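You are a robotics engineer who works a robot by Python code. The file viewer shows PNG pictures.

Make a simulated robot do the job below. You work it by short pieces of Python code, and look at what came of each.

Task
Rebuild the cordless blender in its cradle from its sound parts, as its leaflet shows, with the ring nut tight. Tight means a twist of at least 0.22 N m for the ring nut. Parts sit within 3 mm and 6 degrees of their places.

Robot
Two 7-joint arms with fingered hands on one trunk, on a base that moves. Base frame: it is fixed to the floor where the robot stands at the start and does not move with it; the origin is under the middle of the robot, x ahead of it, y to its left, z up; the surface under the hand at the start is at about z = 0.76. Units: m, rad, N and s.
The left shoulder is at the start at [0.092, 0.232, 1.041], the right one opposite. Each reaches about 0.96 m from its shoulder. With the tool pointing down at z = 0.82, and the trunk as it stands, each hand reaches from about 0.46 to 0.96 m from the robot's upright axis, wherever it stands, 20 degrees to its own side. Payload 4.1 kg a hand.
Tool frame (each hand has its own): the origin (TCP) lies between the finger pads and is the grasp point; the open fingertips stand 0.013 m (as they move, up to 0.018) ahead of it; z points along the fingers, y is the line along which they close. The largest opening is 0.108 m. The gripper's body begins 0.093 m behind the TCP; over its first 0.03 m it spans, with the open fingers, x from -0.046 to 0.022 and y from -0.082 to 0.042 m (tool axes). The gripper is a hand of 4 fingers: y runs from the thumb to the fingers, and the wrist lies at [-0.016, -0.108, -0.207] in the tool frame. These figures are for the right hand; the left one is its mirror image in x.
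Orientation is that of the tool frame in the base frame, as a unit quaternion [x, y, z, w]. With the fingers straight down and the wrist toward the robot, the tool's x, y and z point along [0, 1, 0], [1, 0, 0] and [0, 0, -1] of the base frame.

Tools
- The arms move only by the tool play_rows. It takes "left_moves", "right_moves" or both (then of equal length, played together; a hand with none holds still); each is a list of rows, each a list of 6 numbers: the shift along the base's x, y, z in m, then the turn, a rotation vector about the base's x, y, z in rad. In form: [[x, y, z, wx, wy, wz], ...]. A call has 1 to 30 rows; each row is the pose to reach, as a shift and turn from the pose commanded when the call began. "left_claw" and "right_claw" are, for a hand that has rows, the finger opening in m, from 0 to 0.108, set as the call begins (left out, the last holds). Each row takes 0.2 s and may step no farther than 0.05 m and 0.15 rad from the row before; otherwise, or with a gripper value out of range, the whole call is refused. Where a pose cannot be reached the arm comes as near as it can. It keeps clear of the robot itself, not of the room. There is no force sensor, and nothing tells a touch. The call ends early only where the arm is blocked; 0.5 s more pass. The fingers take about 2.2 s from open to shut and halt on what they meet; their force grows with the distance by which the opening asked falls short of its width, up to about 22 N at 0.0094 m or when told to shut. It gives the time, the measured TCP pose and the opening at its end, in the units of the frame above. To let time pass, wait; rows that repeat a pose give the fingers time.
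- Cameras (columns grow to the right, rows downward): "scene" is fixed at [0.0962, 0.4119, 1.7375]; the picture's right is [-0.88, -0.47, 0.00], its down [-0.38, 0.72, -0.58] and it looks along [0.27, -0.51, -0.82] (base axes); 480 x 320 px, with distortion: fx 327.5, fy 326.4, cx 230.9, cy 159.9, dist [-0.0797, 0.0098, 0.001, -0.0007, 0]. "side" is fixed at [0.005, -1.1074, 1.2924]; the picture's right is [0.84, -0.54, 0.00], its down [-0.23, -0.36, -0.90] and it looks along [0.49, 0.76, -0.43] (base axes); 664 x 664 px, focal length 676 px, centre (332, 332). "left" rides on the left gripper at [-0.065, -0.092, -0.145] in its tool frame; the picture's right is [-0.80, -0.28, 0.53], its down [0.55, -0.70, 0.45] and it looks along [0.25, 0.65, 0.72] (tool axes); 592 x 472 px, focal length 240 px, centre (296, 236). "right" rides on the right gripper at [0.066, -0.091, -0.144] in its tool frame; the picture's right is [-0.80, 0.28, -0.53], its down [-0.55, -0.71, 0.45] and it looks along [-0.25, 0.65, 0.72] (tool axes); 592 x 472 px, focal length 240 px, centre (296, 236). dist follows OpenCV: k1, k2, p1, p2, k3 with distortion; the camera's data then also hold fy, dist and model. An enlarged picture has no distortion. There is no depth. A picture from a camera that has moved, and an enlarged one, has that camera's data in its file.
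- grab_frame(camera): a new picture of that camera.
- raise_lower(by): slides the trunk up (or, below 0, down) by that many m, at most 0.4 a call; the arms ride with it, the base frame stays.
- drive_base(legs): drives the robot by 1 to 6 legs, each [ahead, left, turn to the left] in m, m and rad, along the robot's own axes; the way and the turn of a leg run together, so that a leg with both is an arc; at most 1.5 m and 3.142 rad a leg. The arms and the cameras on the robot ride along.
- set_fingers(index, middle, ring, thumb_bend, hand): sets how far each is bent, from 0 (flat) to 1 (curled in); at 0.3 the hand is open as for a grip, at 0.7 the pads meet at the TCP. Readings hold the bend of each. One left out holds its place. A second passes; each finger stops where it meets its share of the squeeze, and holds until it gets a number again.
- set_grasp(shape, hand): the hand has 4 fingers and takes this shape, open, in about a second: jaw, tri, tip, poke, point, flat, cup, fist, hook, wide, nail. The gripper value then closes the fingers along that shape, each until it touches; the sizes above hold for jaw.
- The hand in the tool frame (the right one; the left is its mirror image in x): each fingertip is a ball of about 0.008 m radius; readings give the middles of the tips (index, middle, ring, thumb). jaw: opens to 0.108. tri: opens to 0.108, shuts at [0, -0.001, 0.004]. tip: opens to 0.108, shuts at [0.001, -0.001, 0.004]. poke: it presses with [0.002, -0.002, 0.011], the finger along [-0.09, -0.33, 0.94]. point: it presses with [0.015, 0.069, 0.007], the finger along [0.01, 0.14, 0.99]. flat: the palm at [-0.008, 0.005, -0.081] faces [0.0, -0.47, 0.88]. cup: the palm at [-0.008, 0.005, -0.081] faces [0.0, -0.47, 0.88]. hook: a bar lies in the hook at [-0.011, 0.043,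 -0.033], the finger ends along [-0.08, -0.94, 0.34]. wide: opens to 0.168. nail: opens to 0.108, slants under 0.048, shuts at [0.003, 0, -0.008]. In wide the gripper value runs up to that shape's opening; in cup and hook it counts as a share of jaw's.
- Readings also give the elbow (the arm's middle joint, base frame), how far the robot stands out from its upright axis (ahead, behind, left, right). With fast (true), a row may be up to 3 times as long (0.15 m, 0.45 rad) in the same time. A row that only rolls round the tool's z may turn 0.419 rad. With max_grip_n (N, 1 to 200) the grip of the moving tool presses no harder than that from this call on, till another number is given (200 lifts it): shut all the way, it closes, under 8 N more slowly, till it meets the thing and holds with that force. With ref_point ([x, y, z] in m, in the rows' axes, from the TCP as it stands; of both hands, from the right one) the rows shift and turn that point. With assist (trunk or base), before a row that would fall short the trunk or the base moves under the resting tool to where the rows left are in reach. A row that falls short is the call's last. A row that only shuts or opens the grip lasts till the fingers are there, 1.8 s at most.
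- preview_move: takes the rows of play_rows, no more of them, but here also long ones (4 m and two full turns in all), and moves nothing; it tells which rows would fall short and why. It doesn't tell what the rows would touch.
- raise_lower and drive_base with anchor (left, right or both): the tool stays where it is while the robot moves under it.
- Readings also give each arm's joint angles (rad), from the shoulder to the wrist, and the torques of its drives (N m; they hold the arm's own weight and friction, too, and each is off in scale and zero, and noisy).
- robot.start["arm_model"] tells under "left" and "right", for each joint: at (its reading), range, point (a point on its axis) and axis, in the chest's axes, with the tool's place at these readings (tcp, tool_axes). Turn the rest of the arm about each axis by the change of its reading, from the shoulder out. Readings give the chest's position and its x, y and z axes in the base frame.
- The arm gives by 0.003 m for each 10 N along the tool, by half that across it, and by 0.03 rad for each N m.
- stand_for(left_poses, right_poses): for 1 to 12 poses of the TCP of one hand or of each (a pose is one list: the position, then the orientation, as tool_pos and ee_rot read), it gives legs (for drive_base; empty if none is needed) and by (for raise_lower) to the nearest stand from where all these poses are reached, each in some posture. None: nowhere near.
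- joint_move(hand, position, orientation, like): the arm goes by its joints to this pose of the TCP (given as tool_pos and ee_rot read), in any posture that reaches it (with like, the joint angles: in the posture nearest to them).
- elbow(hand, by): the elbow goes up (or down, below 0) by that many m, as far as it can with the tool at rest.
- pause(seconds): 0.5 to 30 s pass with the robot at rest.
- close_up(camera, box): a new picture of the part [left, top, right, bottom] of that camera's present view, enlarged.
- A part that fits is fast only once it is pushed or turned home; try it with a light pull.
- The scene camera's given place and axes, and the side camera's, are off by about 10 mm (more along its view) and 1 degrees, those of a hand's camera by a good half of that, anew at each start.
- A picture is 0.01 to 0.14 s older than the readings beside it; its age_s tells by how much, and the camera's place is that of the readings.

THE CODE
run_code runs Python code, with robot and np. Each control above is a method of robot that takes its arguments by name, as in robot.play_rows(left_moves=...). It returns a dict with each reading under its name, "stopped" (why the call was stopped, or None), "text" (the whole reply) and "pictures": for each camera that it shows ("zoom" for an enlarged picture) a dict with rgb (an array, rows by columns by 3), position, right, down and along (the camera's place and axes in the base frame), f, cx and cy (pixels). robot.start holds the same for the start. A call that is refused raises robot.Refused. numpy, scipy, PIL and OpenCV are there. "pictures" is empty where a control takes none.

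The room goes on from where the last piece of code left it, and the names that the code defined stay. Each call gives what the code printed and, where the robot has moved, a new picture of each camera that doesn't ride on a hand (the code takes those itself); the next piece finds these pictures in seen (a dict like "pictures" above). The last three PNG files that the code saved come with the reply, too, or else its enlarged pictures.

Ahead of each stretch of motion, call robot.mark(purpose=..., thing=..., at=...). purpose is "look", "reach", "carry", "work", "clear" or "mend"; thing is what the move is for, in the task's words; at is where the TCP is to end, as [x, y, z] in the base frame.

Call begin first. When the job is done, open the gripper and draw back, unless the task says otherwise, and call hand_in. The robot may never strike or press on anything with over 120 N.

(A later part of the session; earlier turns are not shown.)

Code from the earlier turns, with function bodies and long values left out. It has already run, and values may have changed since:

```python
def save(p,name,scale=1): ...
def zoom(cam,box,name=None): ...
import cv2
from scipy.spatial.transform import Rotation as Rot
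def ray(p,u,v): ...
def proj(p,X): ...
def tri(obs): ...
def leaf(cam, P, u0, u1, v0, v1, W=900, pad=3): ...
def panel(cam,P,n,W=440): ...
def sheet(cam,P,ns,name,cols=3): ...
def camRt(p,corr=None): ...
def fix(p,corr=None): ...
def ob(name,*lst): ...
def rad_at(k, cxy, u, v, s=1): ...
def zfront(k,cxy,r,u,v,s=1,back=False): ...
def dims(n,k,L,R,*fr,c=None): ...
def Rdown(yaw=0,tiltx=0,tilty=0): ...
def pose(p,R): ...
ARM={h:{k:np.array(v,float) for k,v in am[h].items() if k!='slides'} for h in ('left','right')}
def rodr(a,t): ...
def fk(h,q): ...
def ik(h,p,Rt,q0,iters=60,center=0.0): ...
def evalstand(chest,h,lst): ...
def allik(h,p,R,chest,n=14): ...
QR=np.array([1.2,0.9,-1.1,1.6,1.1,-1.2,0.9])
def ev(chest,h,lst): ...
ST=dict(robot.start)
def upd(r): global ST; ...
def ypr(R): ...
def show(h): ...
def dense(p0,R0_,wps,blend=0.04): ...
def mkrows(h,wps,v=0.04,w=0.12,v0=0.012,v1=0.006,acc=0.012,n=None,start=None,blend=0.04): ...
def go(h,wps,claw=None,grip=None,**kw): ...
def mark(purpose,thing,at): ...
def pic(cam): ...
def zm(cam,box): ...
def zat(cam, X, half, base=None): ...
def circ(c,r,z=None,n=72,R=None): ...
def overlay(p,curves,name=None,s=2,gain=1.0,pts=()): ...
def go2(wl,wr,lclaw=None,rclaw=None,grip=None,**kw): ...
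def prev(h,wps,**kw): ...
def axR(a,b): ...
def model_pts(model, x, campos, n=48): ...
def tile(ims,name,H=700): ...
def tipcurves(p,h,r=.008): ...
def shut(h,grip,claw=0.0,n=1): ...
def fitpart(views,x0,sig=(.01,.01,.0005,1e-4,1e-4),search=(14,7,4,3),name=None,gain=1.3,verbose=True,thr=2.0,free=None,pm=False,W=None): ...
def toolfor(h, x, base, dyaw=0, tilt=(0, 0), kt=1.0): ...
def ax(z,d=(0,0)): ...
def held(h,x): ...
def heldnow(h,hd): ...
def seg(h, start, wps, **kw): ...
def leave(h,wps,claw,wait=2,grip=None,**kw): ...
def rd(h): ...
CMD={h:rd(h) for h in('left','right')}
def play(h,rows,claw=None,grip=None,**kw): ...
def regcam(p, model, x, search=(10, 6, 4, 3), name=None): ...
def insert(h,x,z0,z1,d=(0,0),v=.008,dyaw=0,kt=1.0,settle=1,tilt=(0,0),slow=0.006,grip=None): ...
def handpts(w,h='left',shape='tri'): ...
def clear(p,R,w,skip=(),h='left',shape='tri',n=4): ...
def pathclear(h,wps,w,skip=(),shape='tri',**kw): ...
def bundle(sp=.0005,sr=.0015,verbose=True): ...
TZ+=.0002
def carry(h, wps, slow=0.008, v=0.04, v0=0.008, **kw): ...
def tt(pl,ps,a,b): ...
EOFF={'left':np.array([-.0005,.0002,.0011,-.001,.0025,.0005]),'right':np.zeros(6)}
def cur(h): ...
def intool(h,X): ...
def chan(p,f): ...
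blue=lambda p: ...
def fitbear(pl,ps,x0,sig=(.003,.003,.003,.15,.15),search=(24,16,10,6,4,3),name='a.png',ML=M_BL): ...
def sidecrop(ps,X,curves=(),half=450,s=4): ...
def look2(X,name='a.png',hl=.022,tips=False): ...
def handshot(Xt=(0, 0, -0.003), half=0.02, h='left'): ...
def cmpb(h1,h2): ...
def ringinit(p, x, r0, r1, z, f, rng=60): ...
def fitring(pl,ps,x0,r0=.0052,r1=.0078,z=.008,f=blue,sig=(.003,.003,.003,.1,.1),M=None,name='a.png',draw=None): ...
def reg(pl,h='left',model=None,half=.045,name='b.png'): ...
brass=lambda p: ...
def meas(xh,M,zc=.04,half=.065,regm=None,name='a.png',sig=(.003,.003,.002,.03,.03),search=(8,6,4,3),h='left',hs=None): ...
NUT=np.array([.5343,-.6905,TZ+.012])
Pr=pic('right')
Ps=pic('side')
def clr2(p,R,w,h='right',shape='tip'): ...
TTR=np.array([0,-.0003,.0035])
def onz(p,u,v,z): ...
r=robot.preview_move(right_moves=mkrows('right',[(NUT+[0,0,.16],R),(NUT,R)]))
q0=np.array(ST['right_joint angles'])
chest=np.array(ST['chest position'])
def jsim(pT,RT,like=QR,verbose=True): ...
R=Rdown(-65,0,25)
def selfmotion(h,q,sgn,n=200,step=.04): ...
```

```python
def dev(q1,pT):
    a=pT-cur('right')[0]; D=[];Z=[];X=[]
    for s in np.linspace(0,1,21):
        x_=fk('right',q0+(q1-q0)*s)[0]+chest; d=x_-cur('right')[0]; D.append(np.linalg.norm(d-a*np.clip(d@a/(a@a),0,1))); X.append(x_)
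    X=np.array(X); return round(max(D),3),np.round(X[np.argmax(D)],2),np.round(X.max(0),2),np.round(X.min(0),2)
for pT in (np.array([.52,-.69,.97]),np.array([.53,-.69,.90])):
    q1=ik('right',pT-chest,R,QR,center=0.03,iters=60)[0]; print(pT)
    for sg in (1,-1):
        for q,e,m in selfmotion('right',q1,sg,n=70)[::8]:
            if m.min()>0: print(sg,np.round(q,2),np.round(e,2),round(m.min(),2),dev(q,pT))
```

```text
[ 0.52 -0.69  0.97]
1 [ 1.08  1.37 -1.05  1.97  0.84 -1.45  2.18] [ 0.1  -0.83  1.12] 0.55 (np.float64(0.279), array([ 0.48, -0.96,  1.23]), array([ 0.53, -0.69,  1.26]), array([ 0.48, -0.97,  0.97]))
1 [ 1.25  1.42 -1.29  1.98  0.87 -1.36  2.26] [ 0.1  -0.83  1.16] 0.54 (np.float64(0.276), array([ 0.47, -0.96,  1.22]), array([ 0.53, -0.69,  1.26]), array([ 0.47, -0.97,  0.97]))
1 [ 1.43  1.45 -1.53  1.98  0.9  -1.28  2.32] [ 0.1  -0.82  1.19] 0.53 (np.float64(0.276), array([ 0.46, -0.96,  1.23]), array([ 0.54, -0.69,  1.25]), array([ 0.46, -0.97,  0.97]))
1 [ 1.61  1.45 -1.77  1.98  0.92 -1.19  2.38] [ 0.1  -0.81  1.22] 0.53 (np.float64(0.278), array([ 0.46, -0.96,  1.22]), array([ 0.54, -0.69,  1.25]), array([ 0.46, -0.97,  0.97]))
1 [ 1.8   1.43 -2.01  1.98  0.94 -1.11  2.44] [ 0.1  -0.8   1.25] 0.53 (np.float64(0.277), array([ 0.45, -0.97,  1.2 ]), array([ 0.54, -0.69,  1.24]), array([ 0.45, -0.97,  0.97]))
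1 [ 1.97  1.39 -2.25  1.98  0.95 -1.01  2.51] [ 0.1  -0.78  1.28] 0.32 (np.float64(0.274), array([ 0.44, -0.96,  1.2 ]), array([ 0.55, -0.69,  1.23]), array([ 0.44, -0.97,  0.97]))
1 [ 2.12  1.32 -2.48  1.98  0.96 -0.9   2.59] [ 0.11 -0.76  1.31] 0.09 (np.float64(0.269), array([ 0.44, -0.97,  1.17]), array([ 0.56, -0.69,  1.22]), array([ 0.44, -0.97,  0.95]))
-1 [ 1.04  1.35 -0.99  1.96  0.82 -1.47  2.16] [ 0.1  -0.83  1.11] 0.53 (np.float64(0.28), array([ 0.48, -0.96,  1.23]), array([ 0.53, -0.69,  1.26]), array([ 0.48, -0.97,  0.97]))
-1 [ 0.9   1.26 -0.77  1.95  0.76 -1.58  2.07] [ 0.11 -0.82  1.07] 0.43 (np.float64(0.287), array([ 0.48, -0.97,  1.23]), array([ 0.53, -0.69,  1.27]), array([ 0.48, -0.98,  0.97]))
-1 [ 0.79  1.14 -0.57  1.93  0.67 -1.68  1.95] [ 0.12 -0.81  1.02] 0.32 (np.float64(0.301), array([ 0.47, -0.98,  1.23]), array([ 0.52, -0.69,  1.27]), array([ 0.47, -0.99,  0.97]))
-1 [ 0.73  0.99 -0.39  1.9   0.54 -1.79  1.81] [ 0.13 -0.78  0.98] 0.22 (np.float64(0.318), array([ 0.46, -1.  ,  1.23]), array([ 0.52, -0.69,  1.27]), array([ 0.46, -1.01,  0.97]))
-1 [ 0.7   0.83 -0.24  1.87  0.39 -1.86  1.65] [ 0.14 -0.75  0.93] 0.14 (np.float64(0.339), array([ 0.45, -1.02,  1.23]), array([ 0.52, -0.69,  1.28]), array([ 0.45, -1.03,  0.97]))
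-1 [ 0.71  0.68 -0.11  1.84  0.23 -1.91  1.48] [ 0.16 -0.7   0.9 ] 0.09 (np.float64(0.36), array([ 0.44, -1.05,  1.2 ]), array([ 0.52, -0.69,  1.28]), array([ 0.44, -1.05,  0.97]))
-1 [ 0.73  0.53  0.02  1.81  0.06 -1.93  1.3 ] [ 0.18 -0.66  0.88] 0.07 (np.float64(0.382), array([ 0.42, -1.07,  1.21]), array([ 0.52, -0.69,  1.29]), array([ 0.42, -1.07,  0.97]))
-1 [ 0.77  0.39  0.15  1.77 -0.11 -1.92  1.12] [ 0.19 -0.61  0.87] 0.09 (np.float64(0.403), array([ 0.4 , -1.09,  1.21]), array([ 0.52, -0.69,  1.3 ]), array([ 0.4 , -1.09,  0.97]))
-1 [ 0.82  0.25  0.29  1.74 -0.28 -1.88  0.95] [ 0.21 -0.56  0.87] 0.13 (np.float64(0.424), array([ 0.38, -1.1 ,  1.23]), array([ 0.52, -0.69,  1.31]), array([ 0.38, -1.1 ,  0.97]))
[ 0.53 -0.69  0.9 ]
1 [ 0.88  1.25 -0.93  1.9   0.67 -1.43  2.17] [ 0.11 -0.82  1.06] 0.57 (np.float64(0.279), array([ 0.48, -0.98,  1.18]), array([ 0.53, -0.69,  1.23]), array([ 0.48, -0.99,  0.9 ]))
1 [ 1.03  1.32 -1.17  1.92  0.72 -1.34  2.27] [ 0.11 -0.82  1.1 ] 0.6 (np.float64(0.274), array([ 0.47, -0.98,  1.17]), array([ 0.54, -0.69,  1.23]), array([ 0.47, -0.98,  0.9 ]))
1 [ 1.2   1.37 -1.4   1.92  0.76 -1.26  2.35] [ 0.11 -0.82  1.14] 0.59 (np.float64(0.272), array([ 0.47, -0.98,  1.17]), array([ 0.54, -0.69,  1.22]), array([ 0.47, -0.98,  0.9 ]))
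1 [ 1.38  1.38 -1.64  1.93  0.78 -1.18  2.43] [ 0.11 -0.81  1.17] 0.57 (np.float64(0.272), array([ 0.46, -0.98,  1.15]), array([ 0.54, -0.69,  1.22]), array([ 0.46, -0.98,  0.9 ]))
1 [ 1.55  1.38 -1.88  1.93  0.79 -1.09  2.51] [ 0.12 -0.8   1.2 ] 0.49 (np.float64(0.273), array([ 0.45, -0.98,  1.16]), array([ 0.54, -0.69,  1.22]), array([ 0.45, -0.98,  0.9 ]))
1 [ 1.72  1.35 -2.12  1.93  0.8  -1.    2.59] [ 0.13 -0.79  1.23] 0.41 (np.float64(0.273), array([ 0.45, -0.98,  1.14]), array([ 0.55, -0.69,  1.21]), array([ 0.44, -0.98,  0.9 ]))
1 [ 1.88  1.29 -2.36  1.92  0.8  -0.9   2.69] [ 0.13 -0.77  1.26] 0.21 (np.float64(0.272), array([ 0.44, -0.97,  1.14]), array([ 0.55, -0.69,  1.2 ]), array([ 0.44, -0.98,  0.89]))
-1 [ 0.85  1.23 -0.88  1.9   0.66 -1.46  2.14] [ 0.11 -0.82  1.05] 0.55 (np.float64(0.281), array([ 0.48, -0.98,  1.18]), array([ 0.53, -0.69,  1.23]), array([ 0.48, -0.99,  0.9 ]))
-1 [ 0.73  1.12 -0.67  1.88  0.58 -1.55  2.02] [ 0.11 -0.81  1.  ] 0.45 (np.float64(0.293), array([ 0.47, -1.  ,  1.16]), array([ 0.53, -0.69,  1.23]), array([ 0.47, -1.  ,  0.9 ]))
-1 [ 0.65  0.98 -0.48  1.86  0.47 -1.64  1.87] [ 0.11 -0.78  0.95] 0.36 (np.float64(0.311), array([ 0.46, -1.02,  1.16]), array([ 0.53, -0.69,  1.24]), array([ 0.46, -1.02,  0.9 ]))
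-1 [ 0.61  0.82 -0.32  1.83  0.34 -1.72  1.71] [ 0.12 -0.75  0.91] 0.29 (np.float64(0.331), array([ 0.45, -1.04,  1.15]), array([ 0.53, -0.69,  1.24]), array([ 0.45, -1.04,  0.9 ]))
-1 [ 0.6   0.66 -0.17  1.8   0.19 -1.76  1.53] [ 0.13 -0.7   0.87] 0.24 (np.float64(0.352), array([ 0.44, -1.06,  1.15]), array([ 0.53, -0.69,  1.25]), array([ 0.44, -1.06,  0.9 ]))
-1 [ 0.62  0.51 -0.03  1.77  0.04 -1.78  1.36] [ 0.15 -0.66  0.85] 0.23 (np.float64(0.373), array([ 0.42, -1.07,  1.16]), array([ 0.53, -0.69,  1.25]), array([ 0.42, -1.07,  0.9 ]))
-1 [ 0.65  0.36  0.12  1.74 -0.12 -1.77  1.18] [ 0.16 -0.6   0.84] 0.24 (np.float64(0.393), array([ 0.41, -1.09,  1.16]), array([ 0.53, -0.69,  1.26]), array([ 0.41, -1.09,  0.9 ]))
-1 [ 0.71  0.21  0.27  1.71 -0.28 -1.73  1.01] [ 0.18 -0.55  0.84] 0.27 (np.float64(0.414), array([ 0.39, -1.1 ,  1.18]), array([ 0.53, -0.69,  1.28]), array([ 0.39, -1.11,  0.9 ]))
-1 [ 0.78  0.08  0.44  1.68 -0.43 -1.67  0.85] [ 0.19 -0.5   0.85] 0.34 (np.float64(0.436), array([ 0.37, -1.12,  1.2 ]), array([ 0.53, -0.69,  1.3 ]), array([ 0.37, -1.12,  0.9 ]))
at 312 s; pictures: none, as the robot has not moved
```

```python
for pT in (np.array([.50,-.80,1.04]),np.array([.50,-.83,1.05])):
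    q1,e,m,_=ik('right',pT-chest,R,QR,center=0.03,iters=60); print(pT,np.round(q1,2),round(m,2),dev(q1,pT))
p0,R0=cur('left'); ux=R0[:,0]*[1,1,0]; ux/=np.linalg.norm(ux)
mark('clear','tube',p0+ux*.045)
leave('left',[(p0+[0,0,.004],R0,.003),(p0+ux*.05+[0,.004,.012],R0)],claw=.05,wait=2,grip=22,v=.02,v0=.004,v1=.015)
PARK=np.array([.387,-.225,.90]); mark('reach','O-ring',[.387,-.234,.775])
go('left',[(p0+ux*.05+[0,.09,0],R0,.05),(PARK,Rdown(-50))],v=.04,v0=.02,v1=.005)
Pl=pic('left'); ps=zat('side',ax(1.0),.09)
tile([cv2.resize(Pl['rgb'],None,fx=2,fy=2),ps['rgb']],'a.png',H=800)
```

```text
[ 0.5  -0.8   1.04] [ 1.    1.54 -0.84  1.84  0.99 -1.36  1.9 ] 0.65 (np.float64(0.312), array([ 0.47, -0.96,  1.31]), array([ 0.52, -0.72,  1.32]), array([ 0.46, -0.99,  1.04]))
[ 0.5  -0.83  1.05] [ 0.98  1.55 -0.8   1.78  1.02 -1.33  1.82] 0.68 (np.float64(0.308), array([ 0.47, -0.97,  1.32]), array([ 0.52, -0.72,  1.33]), array([ 0.46, -1.01,  1.05]))
  read-cmd mm [ 0.  -1.   1.7] mrad [-0.4  5.7  0.3]
left t 314.8 [ 0.4658 -0.4012  1.0487] ypr [-50.    -1.15  -0.12] w 0.05 tri q [ 1.76  0.56 -1.29  1.66  1.41 -1.04  0.71] elb [0.2768, 0.0156, 1.2165]
  read-cmd mm [ 1.3 -0.6  0.9] mrad [0.2 5.1 0.3]
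left t 317.8 [ 0.387 -0.225  0.9  ] ypr [-50.   0.  -0.] w 0.0501 tri q [ 1.41  0.98 -1.38  2.23  1.06 -0.94  0.85] elb [0.2234, 0.1972, 1.1298]
at 318 s; pictures: scene, side, a.png
```

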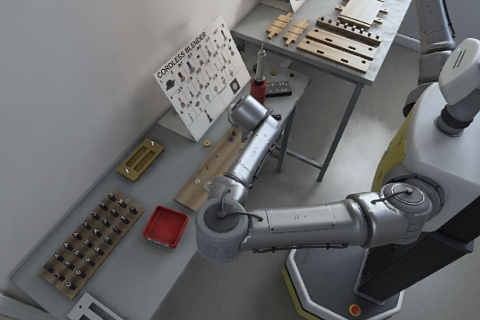

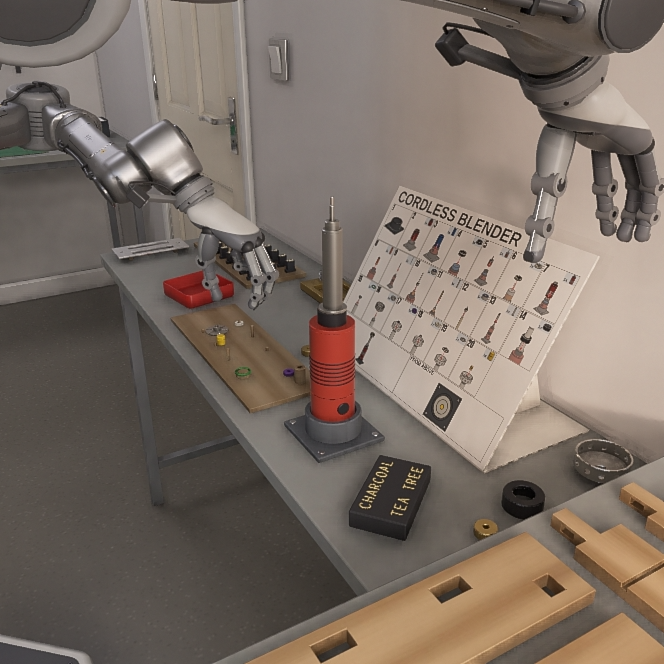

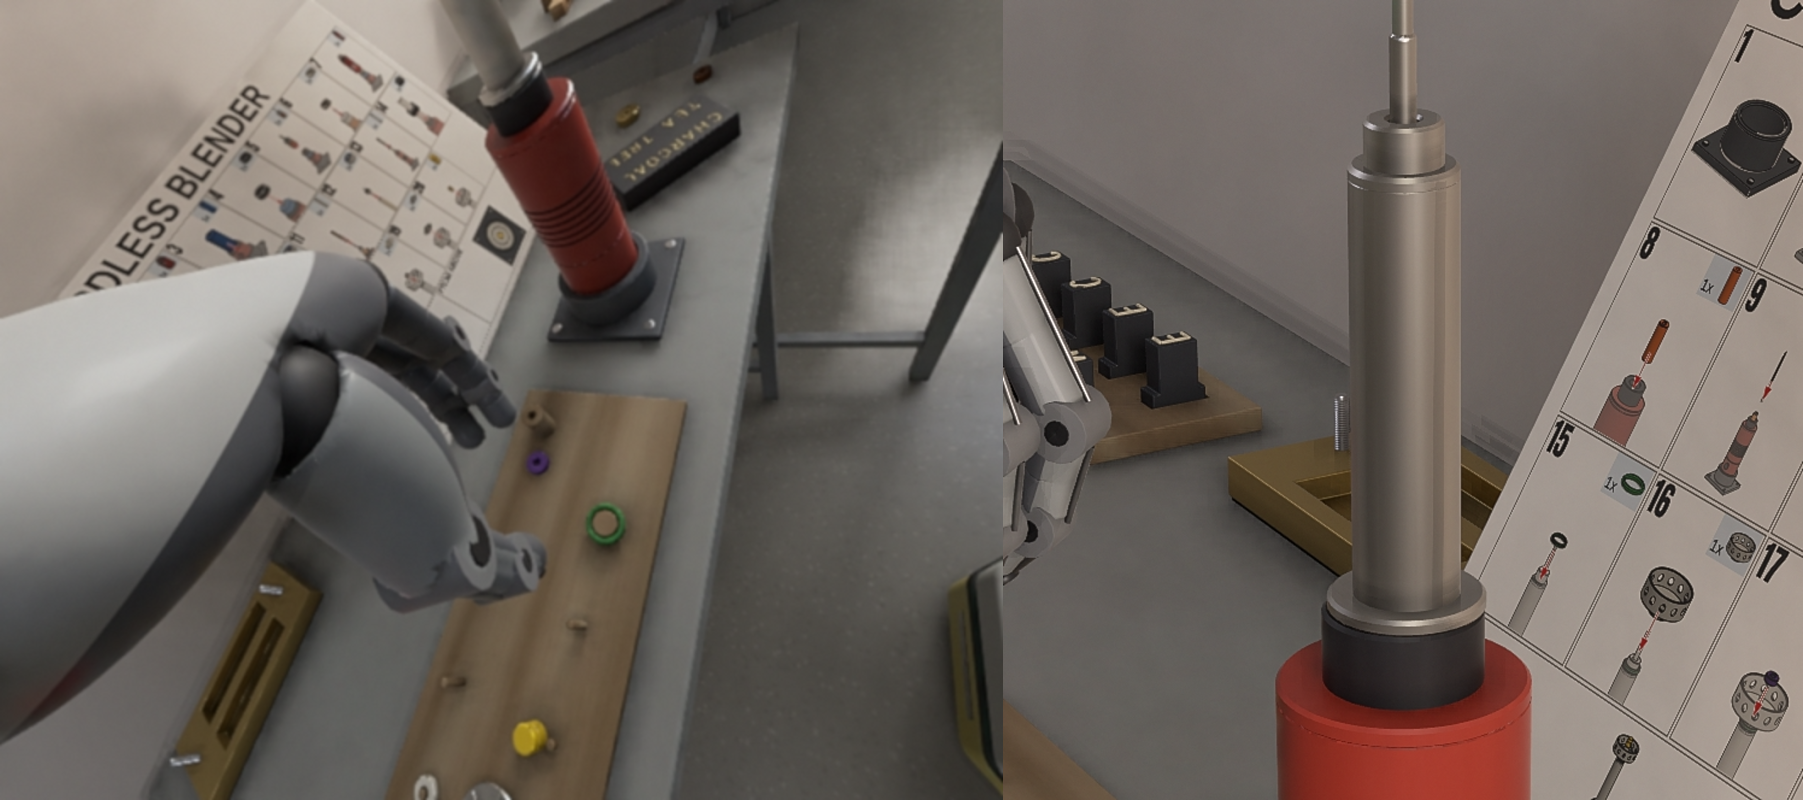

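```python
chest=np.array(ST['chest position']); q0=np.array(ST['right_joint angles']); CMD['right']=rd('right')
R=Rdown(-65,0,25); pT=np.array([.52,-.69,.97]); q1=ik('right',pT-chest,R,QR,center=0.03,iters=60)[0]
tr=[fk('right',q0+(q1-q0)*s)[:2] for s in (.2,.4,.6,.8)]
p0,R0=cur('right')
for k in (1.0,.6,.3):
    wps=[]
    for s,(x_,R_) in zip((.2,.4,.6,.8),tr):
        lin=p0+(pT-p0)*s; wps.append((lin+(x_+chest-lin)*k,R_,.05))
    wps+=[(pT,R,.03),(NUT,R)]
    rows=mkrows('right',wps,v=.048,w=.145,v0=.03,v1=.02); print(k,len(rows))
    if len(rows)>30: rows=mkrows('right',wps,n=30)
    print(robot.preview_move(right_moves=rows)['text'][:420])
```

```text
1.0 24
right hand would fall short: row 21, 22, 23, 24 (row 21: joint 1, 2 at its end (1 is at the shoulder); short by 0.038 m and 0.0 rad; another posture of the arm reaches the last pose; with assist the robot looks for a place from which the rows are in reach)
right fingertips at the last pose, as now bent (base frame): [[0.568, -0.743, 0.774], [0.553, -0.751, 0.766], [0.537, -0.759, 0.762], [0.503, -0.639, 0.769]]
0.6 22
right hand would fall short: row 19, 20, 21, 22 (row 19: joint 1, 2 at its end (1 is at the shoulder); short by 0.038 m and 0.0 rad; another posture of the arm reaches the last pose; with assist the robot looks for a place from which the rows are in reach)
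right fingertips at the last pose, as now bent (base frame): [[0.568, -0.743, 0.774], [0.553, -0.751, 0.766], [0.537, -0.759, 0.762], [0.503, -0.639, 0.769]]
0.3 22
right hand would fall short: row 19, 20, 21, 22 (row 19: joint 1, 2 at its end (1 is at the shoulder); short by 0.038 m and 0.0 rad; another posture of the arm reaches the last pose; with assist the robot looks for a place from which the rows are in reach)
right fingertips at the last pose, as now bent (base frame): [[0.568, -0.743, 0.774], [0.553, -0.751, 0.766], [0.537, -0.759, 0.762], [0.503, -0.639, 0.769]]
at 318 s; pictures: scene, side
```

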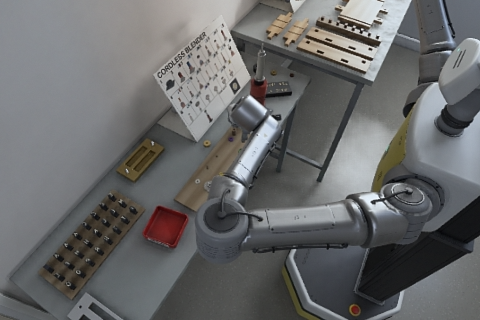

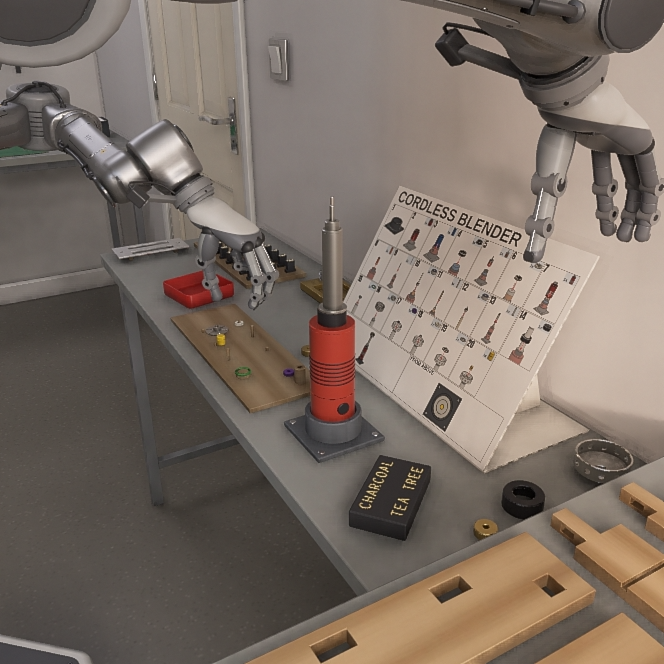

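```python
pT=np.array([.515,-.70,1.0]); q1=ik('right',pT-chest,R,QR,center=0.03,iters=60)[0]
mark('reach','ring nut',NUT)
try:
    r=upd(robot.joint_move(hand='right',position=[float(v) for v in pT],orientation=[float(v) for v in Rot.from_matrix(R).as_quat()],like=[float(v) for v in q1]))
    print(r['text'][:300]); print(r['stopped'])
    CMD['right']=rd('right'); show('right'); print(rd('right')[0]-pT, Rot.from_matrix(rd('right')[1]@R.T).as_rotvec())
except robot.Refused as e: print('refused',e)
```

```text
t: 321.8
left_tool_pos: [0.3883, -0.2262, 0.8994]
left_ee_rot: [0.94, 0.342, -0.002, 0.0]
left_width: 0.0501
left_shape: tri
left_bend: [0.52, 0.52, 0.95, 0.51]
left_fingertips: [[-0.0086, 0.0325, 0.0043], [0.0104, 0.0331, 0.0037], [0.0272, -0.0076, -0.0602], [0.0032, -0.032, 0.0035]]
left_joint ang
None
right t 321.8 [ 0.5149 -0.699   0.9992] ypr [-64.92  -0.02  25.08] w 0.1077 jaw q [ 1.05  1.4  -0.96  1.98  0.86 -1.48  2.14] elb [0.0873, -0.832, 1.1362]
[-0.0001  0.001  -0.0008] [ 0.0003 -0.0014  0.0014]
at 322 s; pictures: scene, side
```

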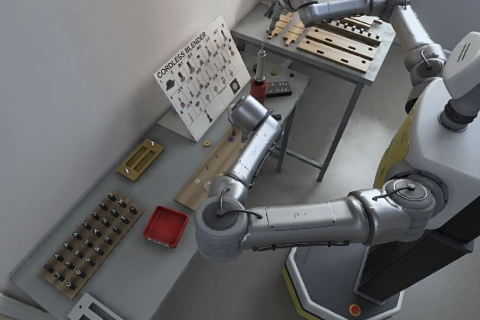

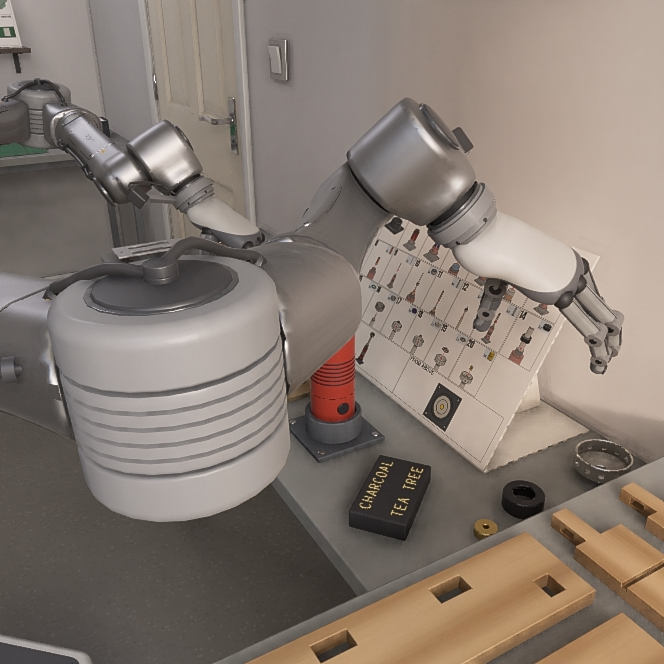

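```python
CMD['right']=(pT.copy(),R.copy()); EOFF['right']=np.zeros(6)
upd(robot.set_grasp(shape='tip',hand='right')); print(ST['right_fingertips'])
M_NU=[('c',.024,.002,.017),('r',.0238,.0185,'back'),('r',.0238,.0005,'front'),('r',.0131,.0183,'all')]
ps=zat('side',NUT,.035); pc=zat('scene',NUT,.04); pr=zat('right',NUT,.04)
xn=fitpart([(ps,M_NU),(pc,M_NU),(pr,M_NU)],np.r_[NUT[:2],TZ,0,0],sig=(.003,.003,.0005,1e-4,1e-4),search=(12,8,6,4,3),name='a.png',gain=2,free=(.0007,.0007),pm=True)
g=np.r_[xn[:2],TZ+.0125]-R@TTR
print(clr2(g,R,.064), clr2(g+[0,0,.03],R,.066))
```

```text
[[0.0011, 0.0599, 0.003], [-0.0102, -0.0037, -0.0486], [-0.0269, -0.008, -0.0544], [-0.0076, -0.0604, 0.0014]]
fit [ 0.5344 -0.6905  0.7618] tilt deg [0. 0.] med px [('side', 0.29, 114), ('scene', 0.36, 78), ('right', 1.43, 110)]
[('c', 0.0242, 0.002, 0.017), ('r', 0.0244, 0.0185, 'back'), ('r', 0.0241, -0.0001, 'front'), ('r', 0.0131, 0.0187, 'all')]
{'t2': 18, 'wood': 36, 'leaf': 42, 'brass': 30, 'soap': 1, 'wall': 187, 'guard': 66, 'nut': 8} {'t2': 23, 'wood': 39, 'leaf': 54, 'brass': 55, 'soap': 19, 'wall': 187, 'guard': 67, 'nut': 19}
at 323 s; pictures: scene, side, a.png
```

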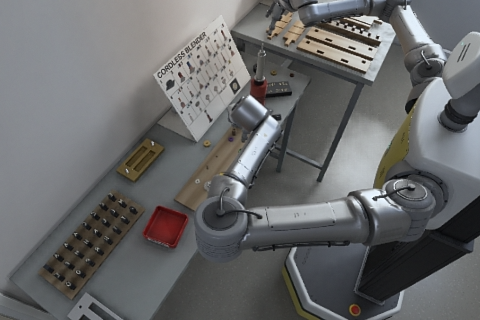

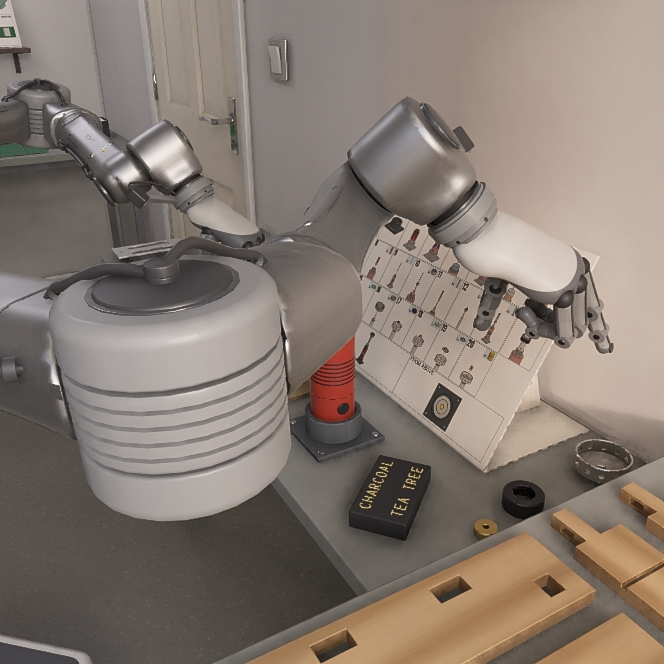

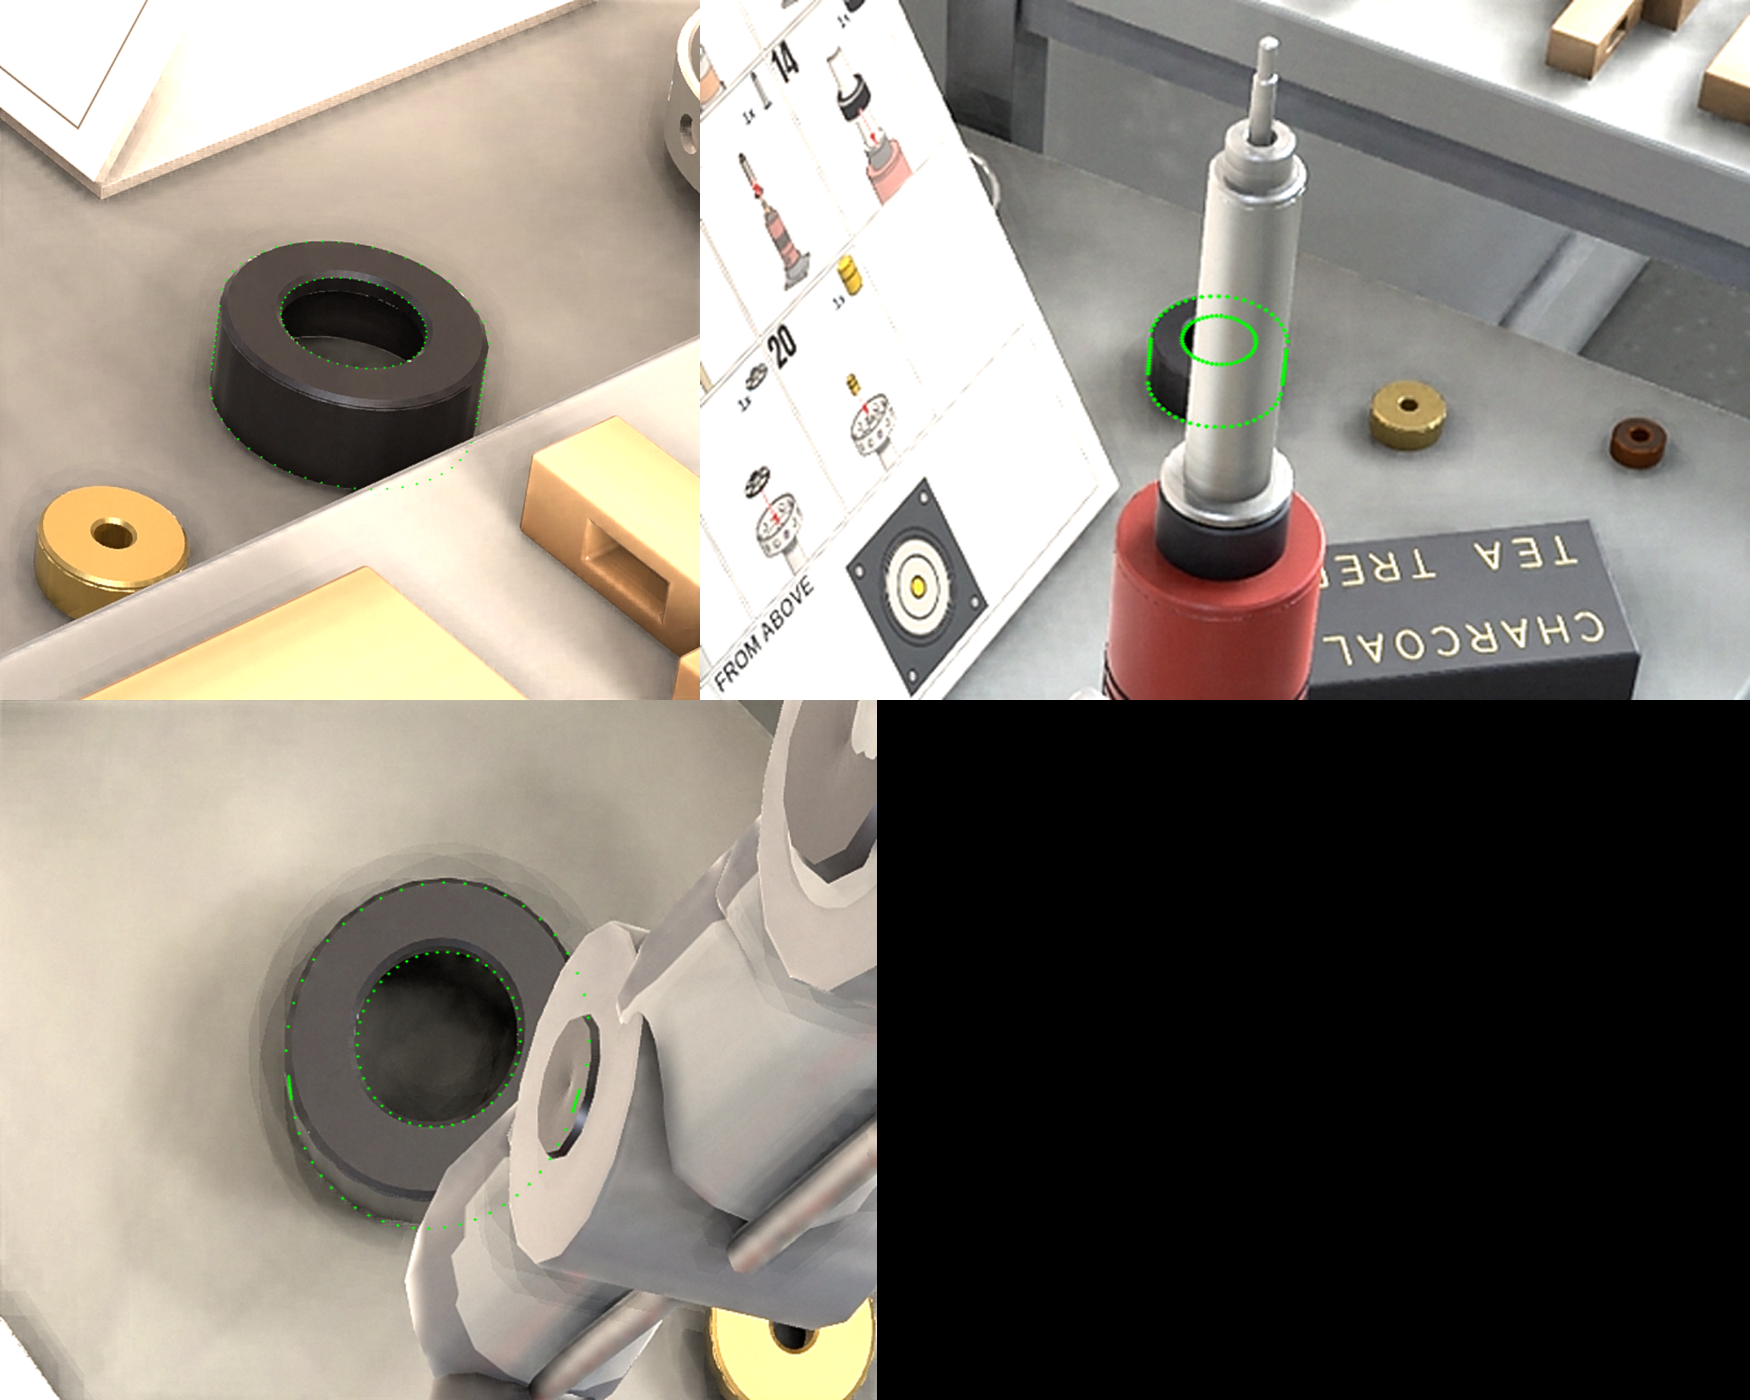

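```python
TTR=np.array([-.0012,0,.0035]); g=np.r_[xn[:2],TZ+.0125]-R@TTR
M_NU=[('c',.0242,.002,.017),('r',.0242,.0186,'back'),('r',.0241,.0003,'front'),('r',.0131,.0186,'all')]
wps=[(g+[0,0,.11],R,.05),(g+[0,0,.034],R)]
rows=mkrows('right',wps,v=.035,v0=.01,v1=.004)+seg('right',wps[-1],[(g+[0,0,.027],R)],v=.003,v0=.003,v1=.002)
play('right',rows,claw=.063,grip=22); show('right'); print(ST['right_fingertips'])
pr=zat('right',NUT+[0,0,.01],.05); ps=zat('side',NUT+[0,0,.015],.05)
y=fitpart([(pr,M_NU)],xn,sig=(.003,.003,1e-5,1e-4,1e-4),search=(12,8,6,4,3)); print(intool('right',y[:3]+[0,0,.0125]))
tile([overlay(p,tipcurves(p,'right',.0075)+[model_pts(M_NU,y,fix(p)['position'])[0]],s=1.5,gain=1.4) for p in (pr,ps)],'a.png')
```

```text
read-cmd mm [-0.7 -0.5  0.2] mrad [ 3.1 -2.8 -0.2]
right t 325.4 [ 0.5341 -0.6907  0.8051] ypr [-65.   0.  25.] w 0.0637 tip q [ 0.8   1.19 -1.09  1.81  0.51 -1.27  2.3 ] elb [0.1038, -0.8143, 1.0355]
[[0.0002, 0.0387, 0.0032], [-0.01, -0.0043, -0.0509], [-0.027, -0.0083, -0.0595], [-0.004, -0.0388, 0.0026]]
fit [ 0.535  -0.6912  0.7618] tilt deg [0. 0.] med px [('right', 0.87, 97)]
[-11.9   0.7  28.7 -12.4   0.8  28.2]
at 325 s; pictures: scene, side, a.png
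```

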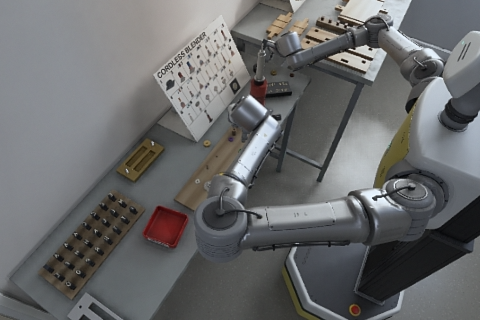

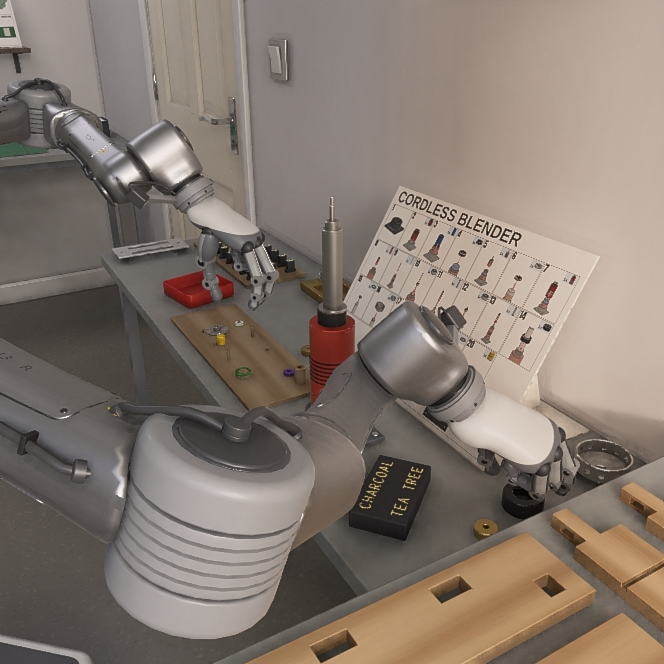

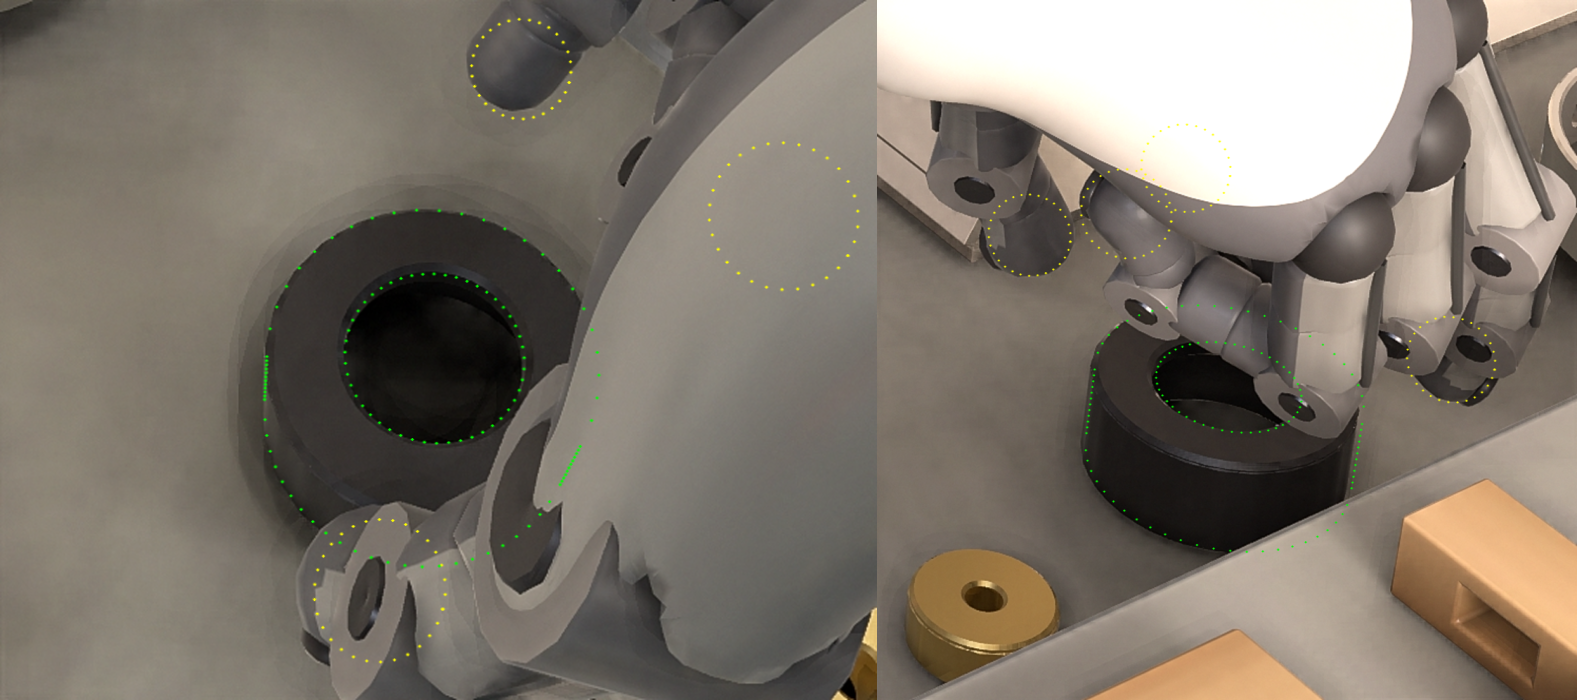

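```python
p0,R=cur('right'); uxr=R[:,0]*[1,1,0]; uxr/=np.linalg.norm(uxr)
g=p0+[0,0,-.0272]+uxr*.0004
rows=mkrows('right',[(g,R)],v=.007,v0=.004,v1=.002)
play('right',rows,claw=.057); shut('right',14)
mark('carry','ring nut',ax(.955))
play('right',[[0,0,z,0,0,0] for z in (.003,.009,.017,.024,.028)]); show('right'); print(ST['right_fingertips'])
X=xn[:3]+[0,0,.028]
pr=zat('right',X+[0,0,.012],.045); ps=zat('side',X+[0,0,.012],.04)
xh=fitpart([(pr,M_NU),(ps,M_NU)],np.r_[X,0,0],sig=(.002,.002,.002,.05,.05),search=(10,6,4,3),name='a.png',gain=1.6); hd0=held('right',xh); print(hd0)
```

```text
read-cmd mm [-0.2  0.5  0.2] mrad [ 1.2 -3.2 -0.6]
  read-cmd mm [-0.2  0.7  0. ] mrad [ 3.1 -2.8 -0.2]
right t 328.2 [ 0.5345 -0.6905  0.7779] ypr [-65.   0.  25.] w 0.0425 tip q [ 0.79  1.17 -1.13  1.77  0.47 -1.23  2.33] elb [0.1066, -0.8091, 1.024]
[[0.0007, 0.0269, 0.0038], [-0.01, -0.0042, -0.0568], [-0.0267, -0.007, -0.0651], [-0.0032, -0.0309, 0.003]] [0.56, 0.97, 0.98, 0.54]
  read-cmd mm [-0.6  0.4 -0.8] mrad [ 3.1 -2.8 -0.2]
right t 330.4 [ 0.5345 -0.6905  0.8059] ypr [-65.   0.  25.] w 0.0422 tip q [ 0.81  1.2  -1.1   1.81  0.52 -1.27  2.3 ] elb [0.1042, -0.8129, 1.0335]
[[0.0007, 0.0269, 0.0038], [-0.0104, -0.0027, -0.0632], [-0.0275, -0.0049, -0.0708], [-0.0032, -0.0309, 0.003]]
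fit [ 0.533  -0.6891  0.7899] tilt deg [-0.76 -0.29] med px [('right', 0.83, 90), ('side', 0.78, 73)]
(array([-0.0074, -0.0019,  0.0142]), array([ 0.4098, -0.001 , -0.9122]))
at 330 s; pictures: scene, side, a.png
```

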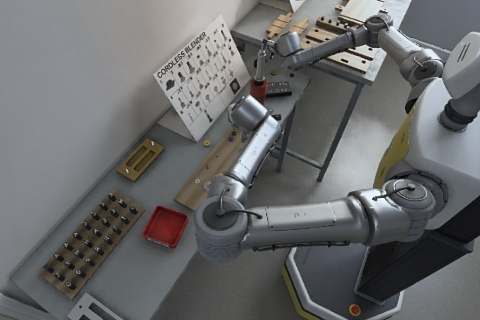

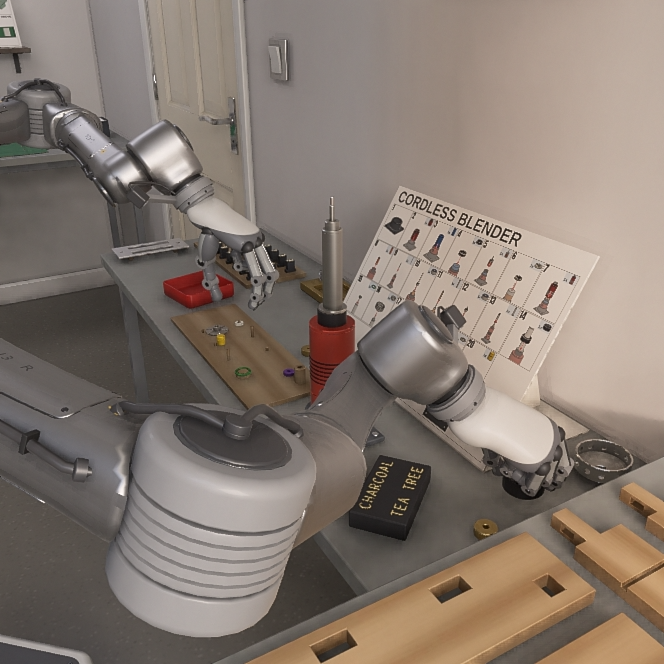

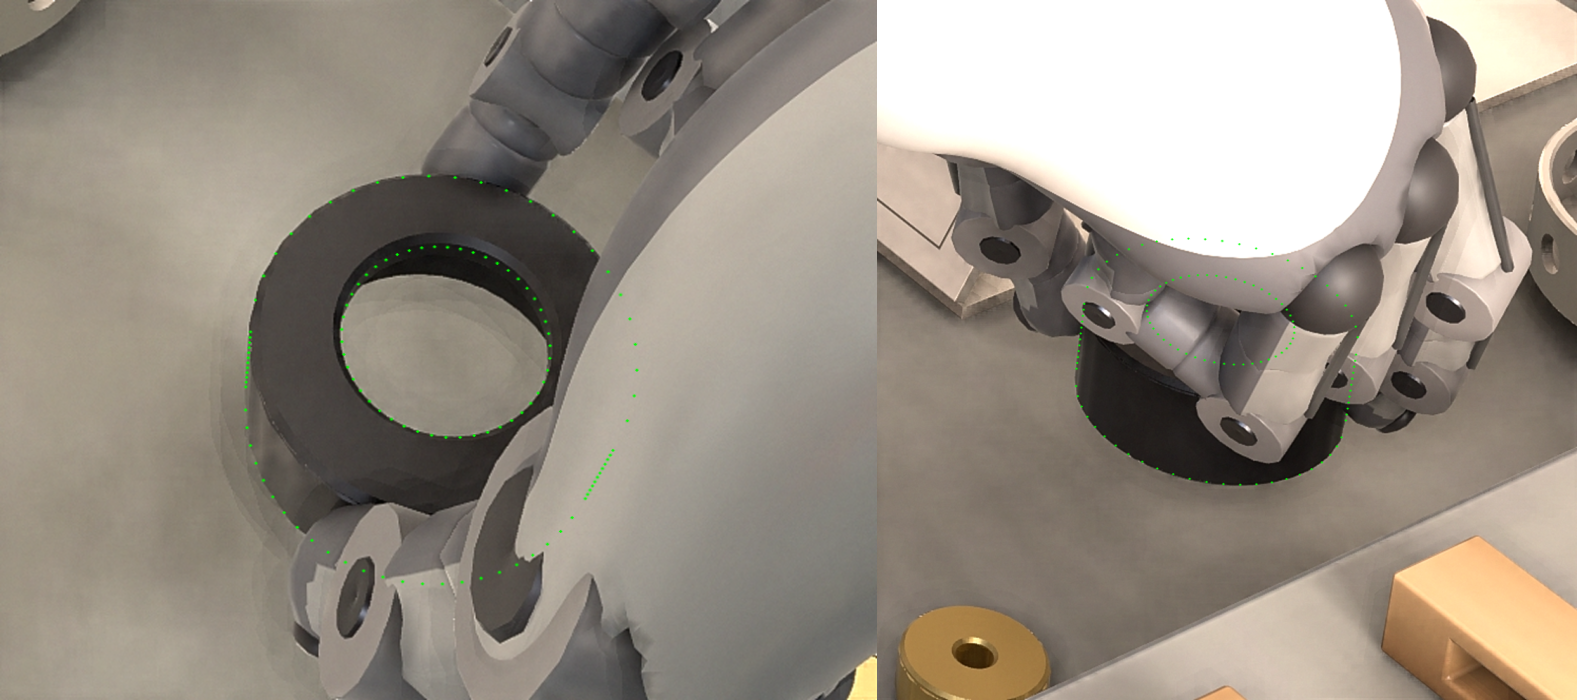

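```python
ps=zat('side',ax(1.01),.075); pc=zat('scene',ax(1.01),.075)
M_TUS=[('c',.0125,.012,.10),('r',.018,.003,(-120,120)),('r',.0124,.104,(-120,120)),('c',.00885,.105,.114),('r',.0086,.115,'all')]
xtb=fitpart([(ps,M_TUS),(pc,M_TUS)],np.r_[.4286,-.4384,.9494,0,0],sig=(.002,.002,.001,.01,.01),search=(8,6,4,3),name='a.png')
ttop=xtb[:3]+.104*axR(xtb[3],xtb[4])[:,2]; print(ttop)
p0,R0=cur('right')
def nutpose(P,yaw,kt=1): return toolfor('right',xh,P,dyaw=yaw+65,kt=kt)
wps=[nutpose([.528,-.688,.93],-62)+(.06,),nutpose([.495,-.65,1.07],-15)+(.06,),nutpose([.445,-.52,1.122],45)+(.05,),nutpose(np.r_[ttop[:2],1.122],70)+(.012,),nutpose(np.r_[ttop[:2],1.100],70)]
rows=mkrows('right',wps,v=.045,w=.14,v0=.008,v1=.005); print(len(rows))
prev('right',wps+[nutpose(np.r_[ttop[:2],1.03],70),nutpose(ax(.955),105),nutpose(ax(.937),105),nutpose(ax(.937),50),nutpose(ax(.937),-10)],n=30)
```

```text
fit [ 0.4282 -0.4391  0.9505] tilt deg [0.01 0.09] med px [('side', 0.57, 154), ('scene', 0.46, 154)]
[ 0.4282 -0.4389  1.0545]
24
every row is in reach
right fingertips at the last pose, as now bent (base frame): [[0.457, -0.439, 0.95], [0.421, -0.471, 1.006], [0.416, -0.489, 1.007], [0.4, -0.433, 0.949]]
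at 330 s; pictures: scene, side, a.png
```

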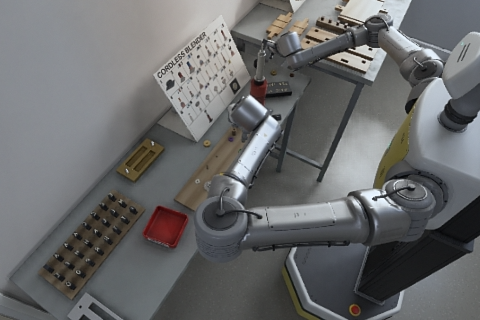

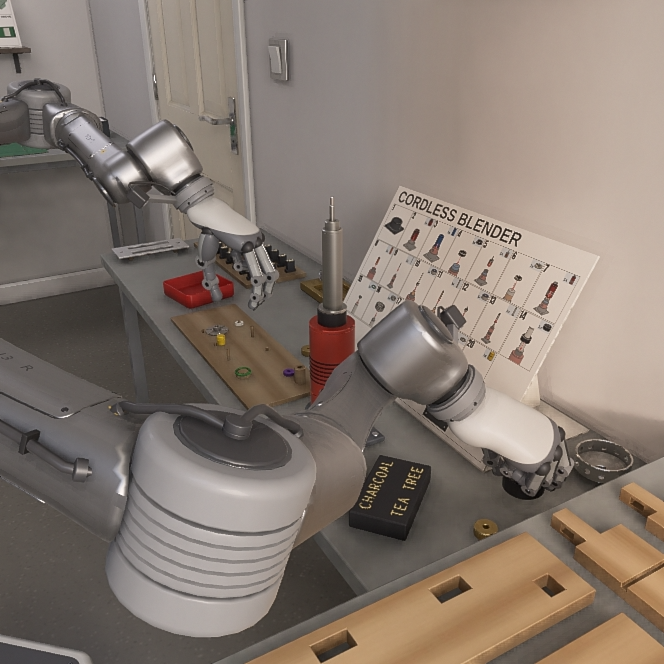

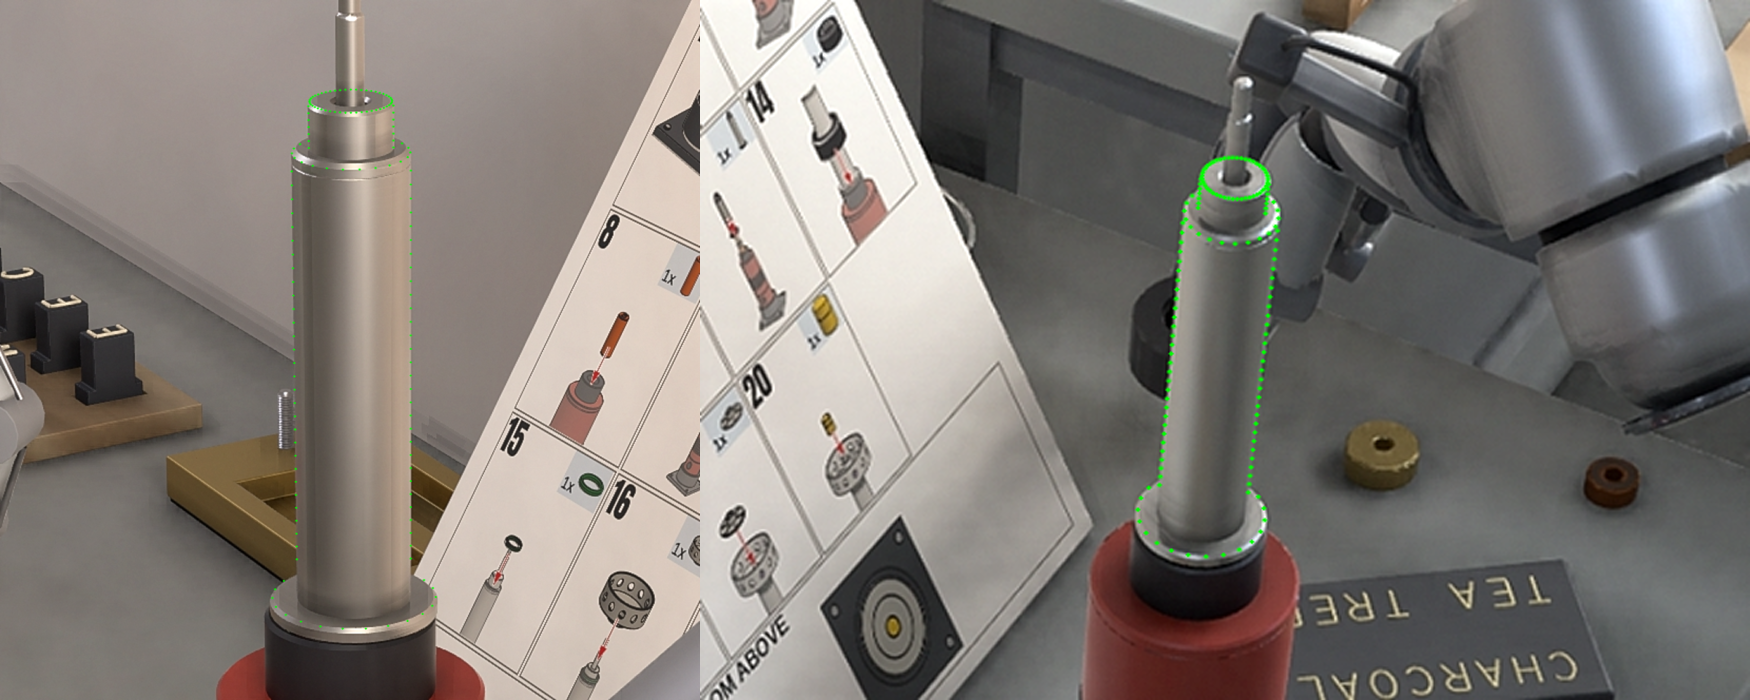

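```python
pl=zat('left',ax(.95),.03); pc=zat('scene',ax(.95),.012)
tile([np.clip(pl['rgb']*1.6,0,255).astype(np.uint8),np.clip(sidecrop(pc,ax(.95),half=300,s=4)*1.3,0,255).astype(np.uint8)],'a.png',H=800)
```

```text
at 330 s; pictures: a.png
```

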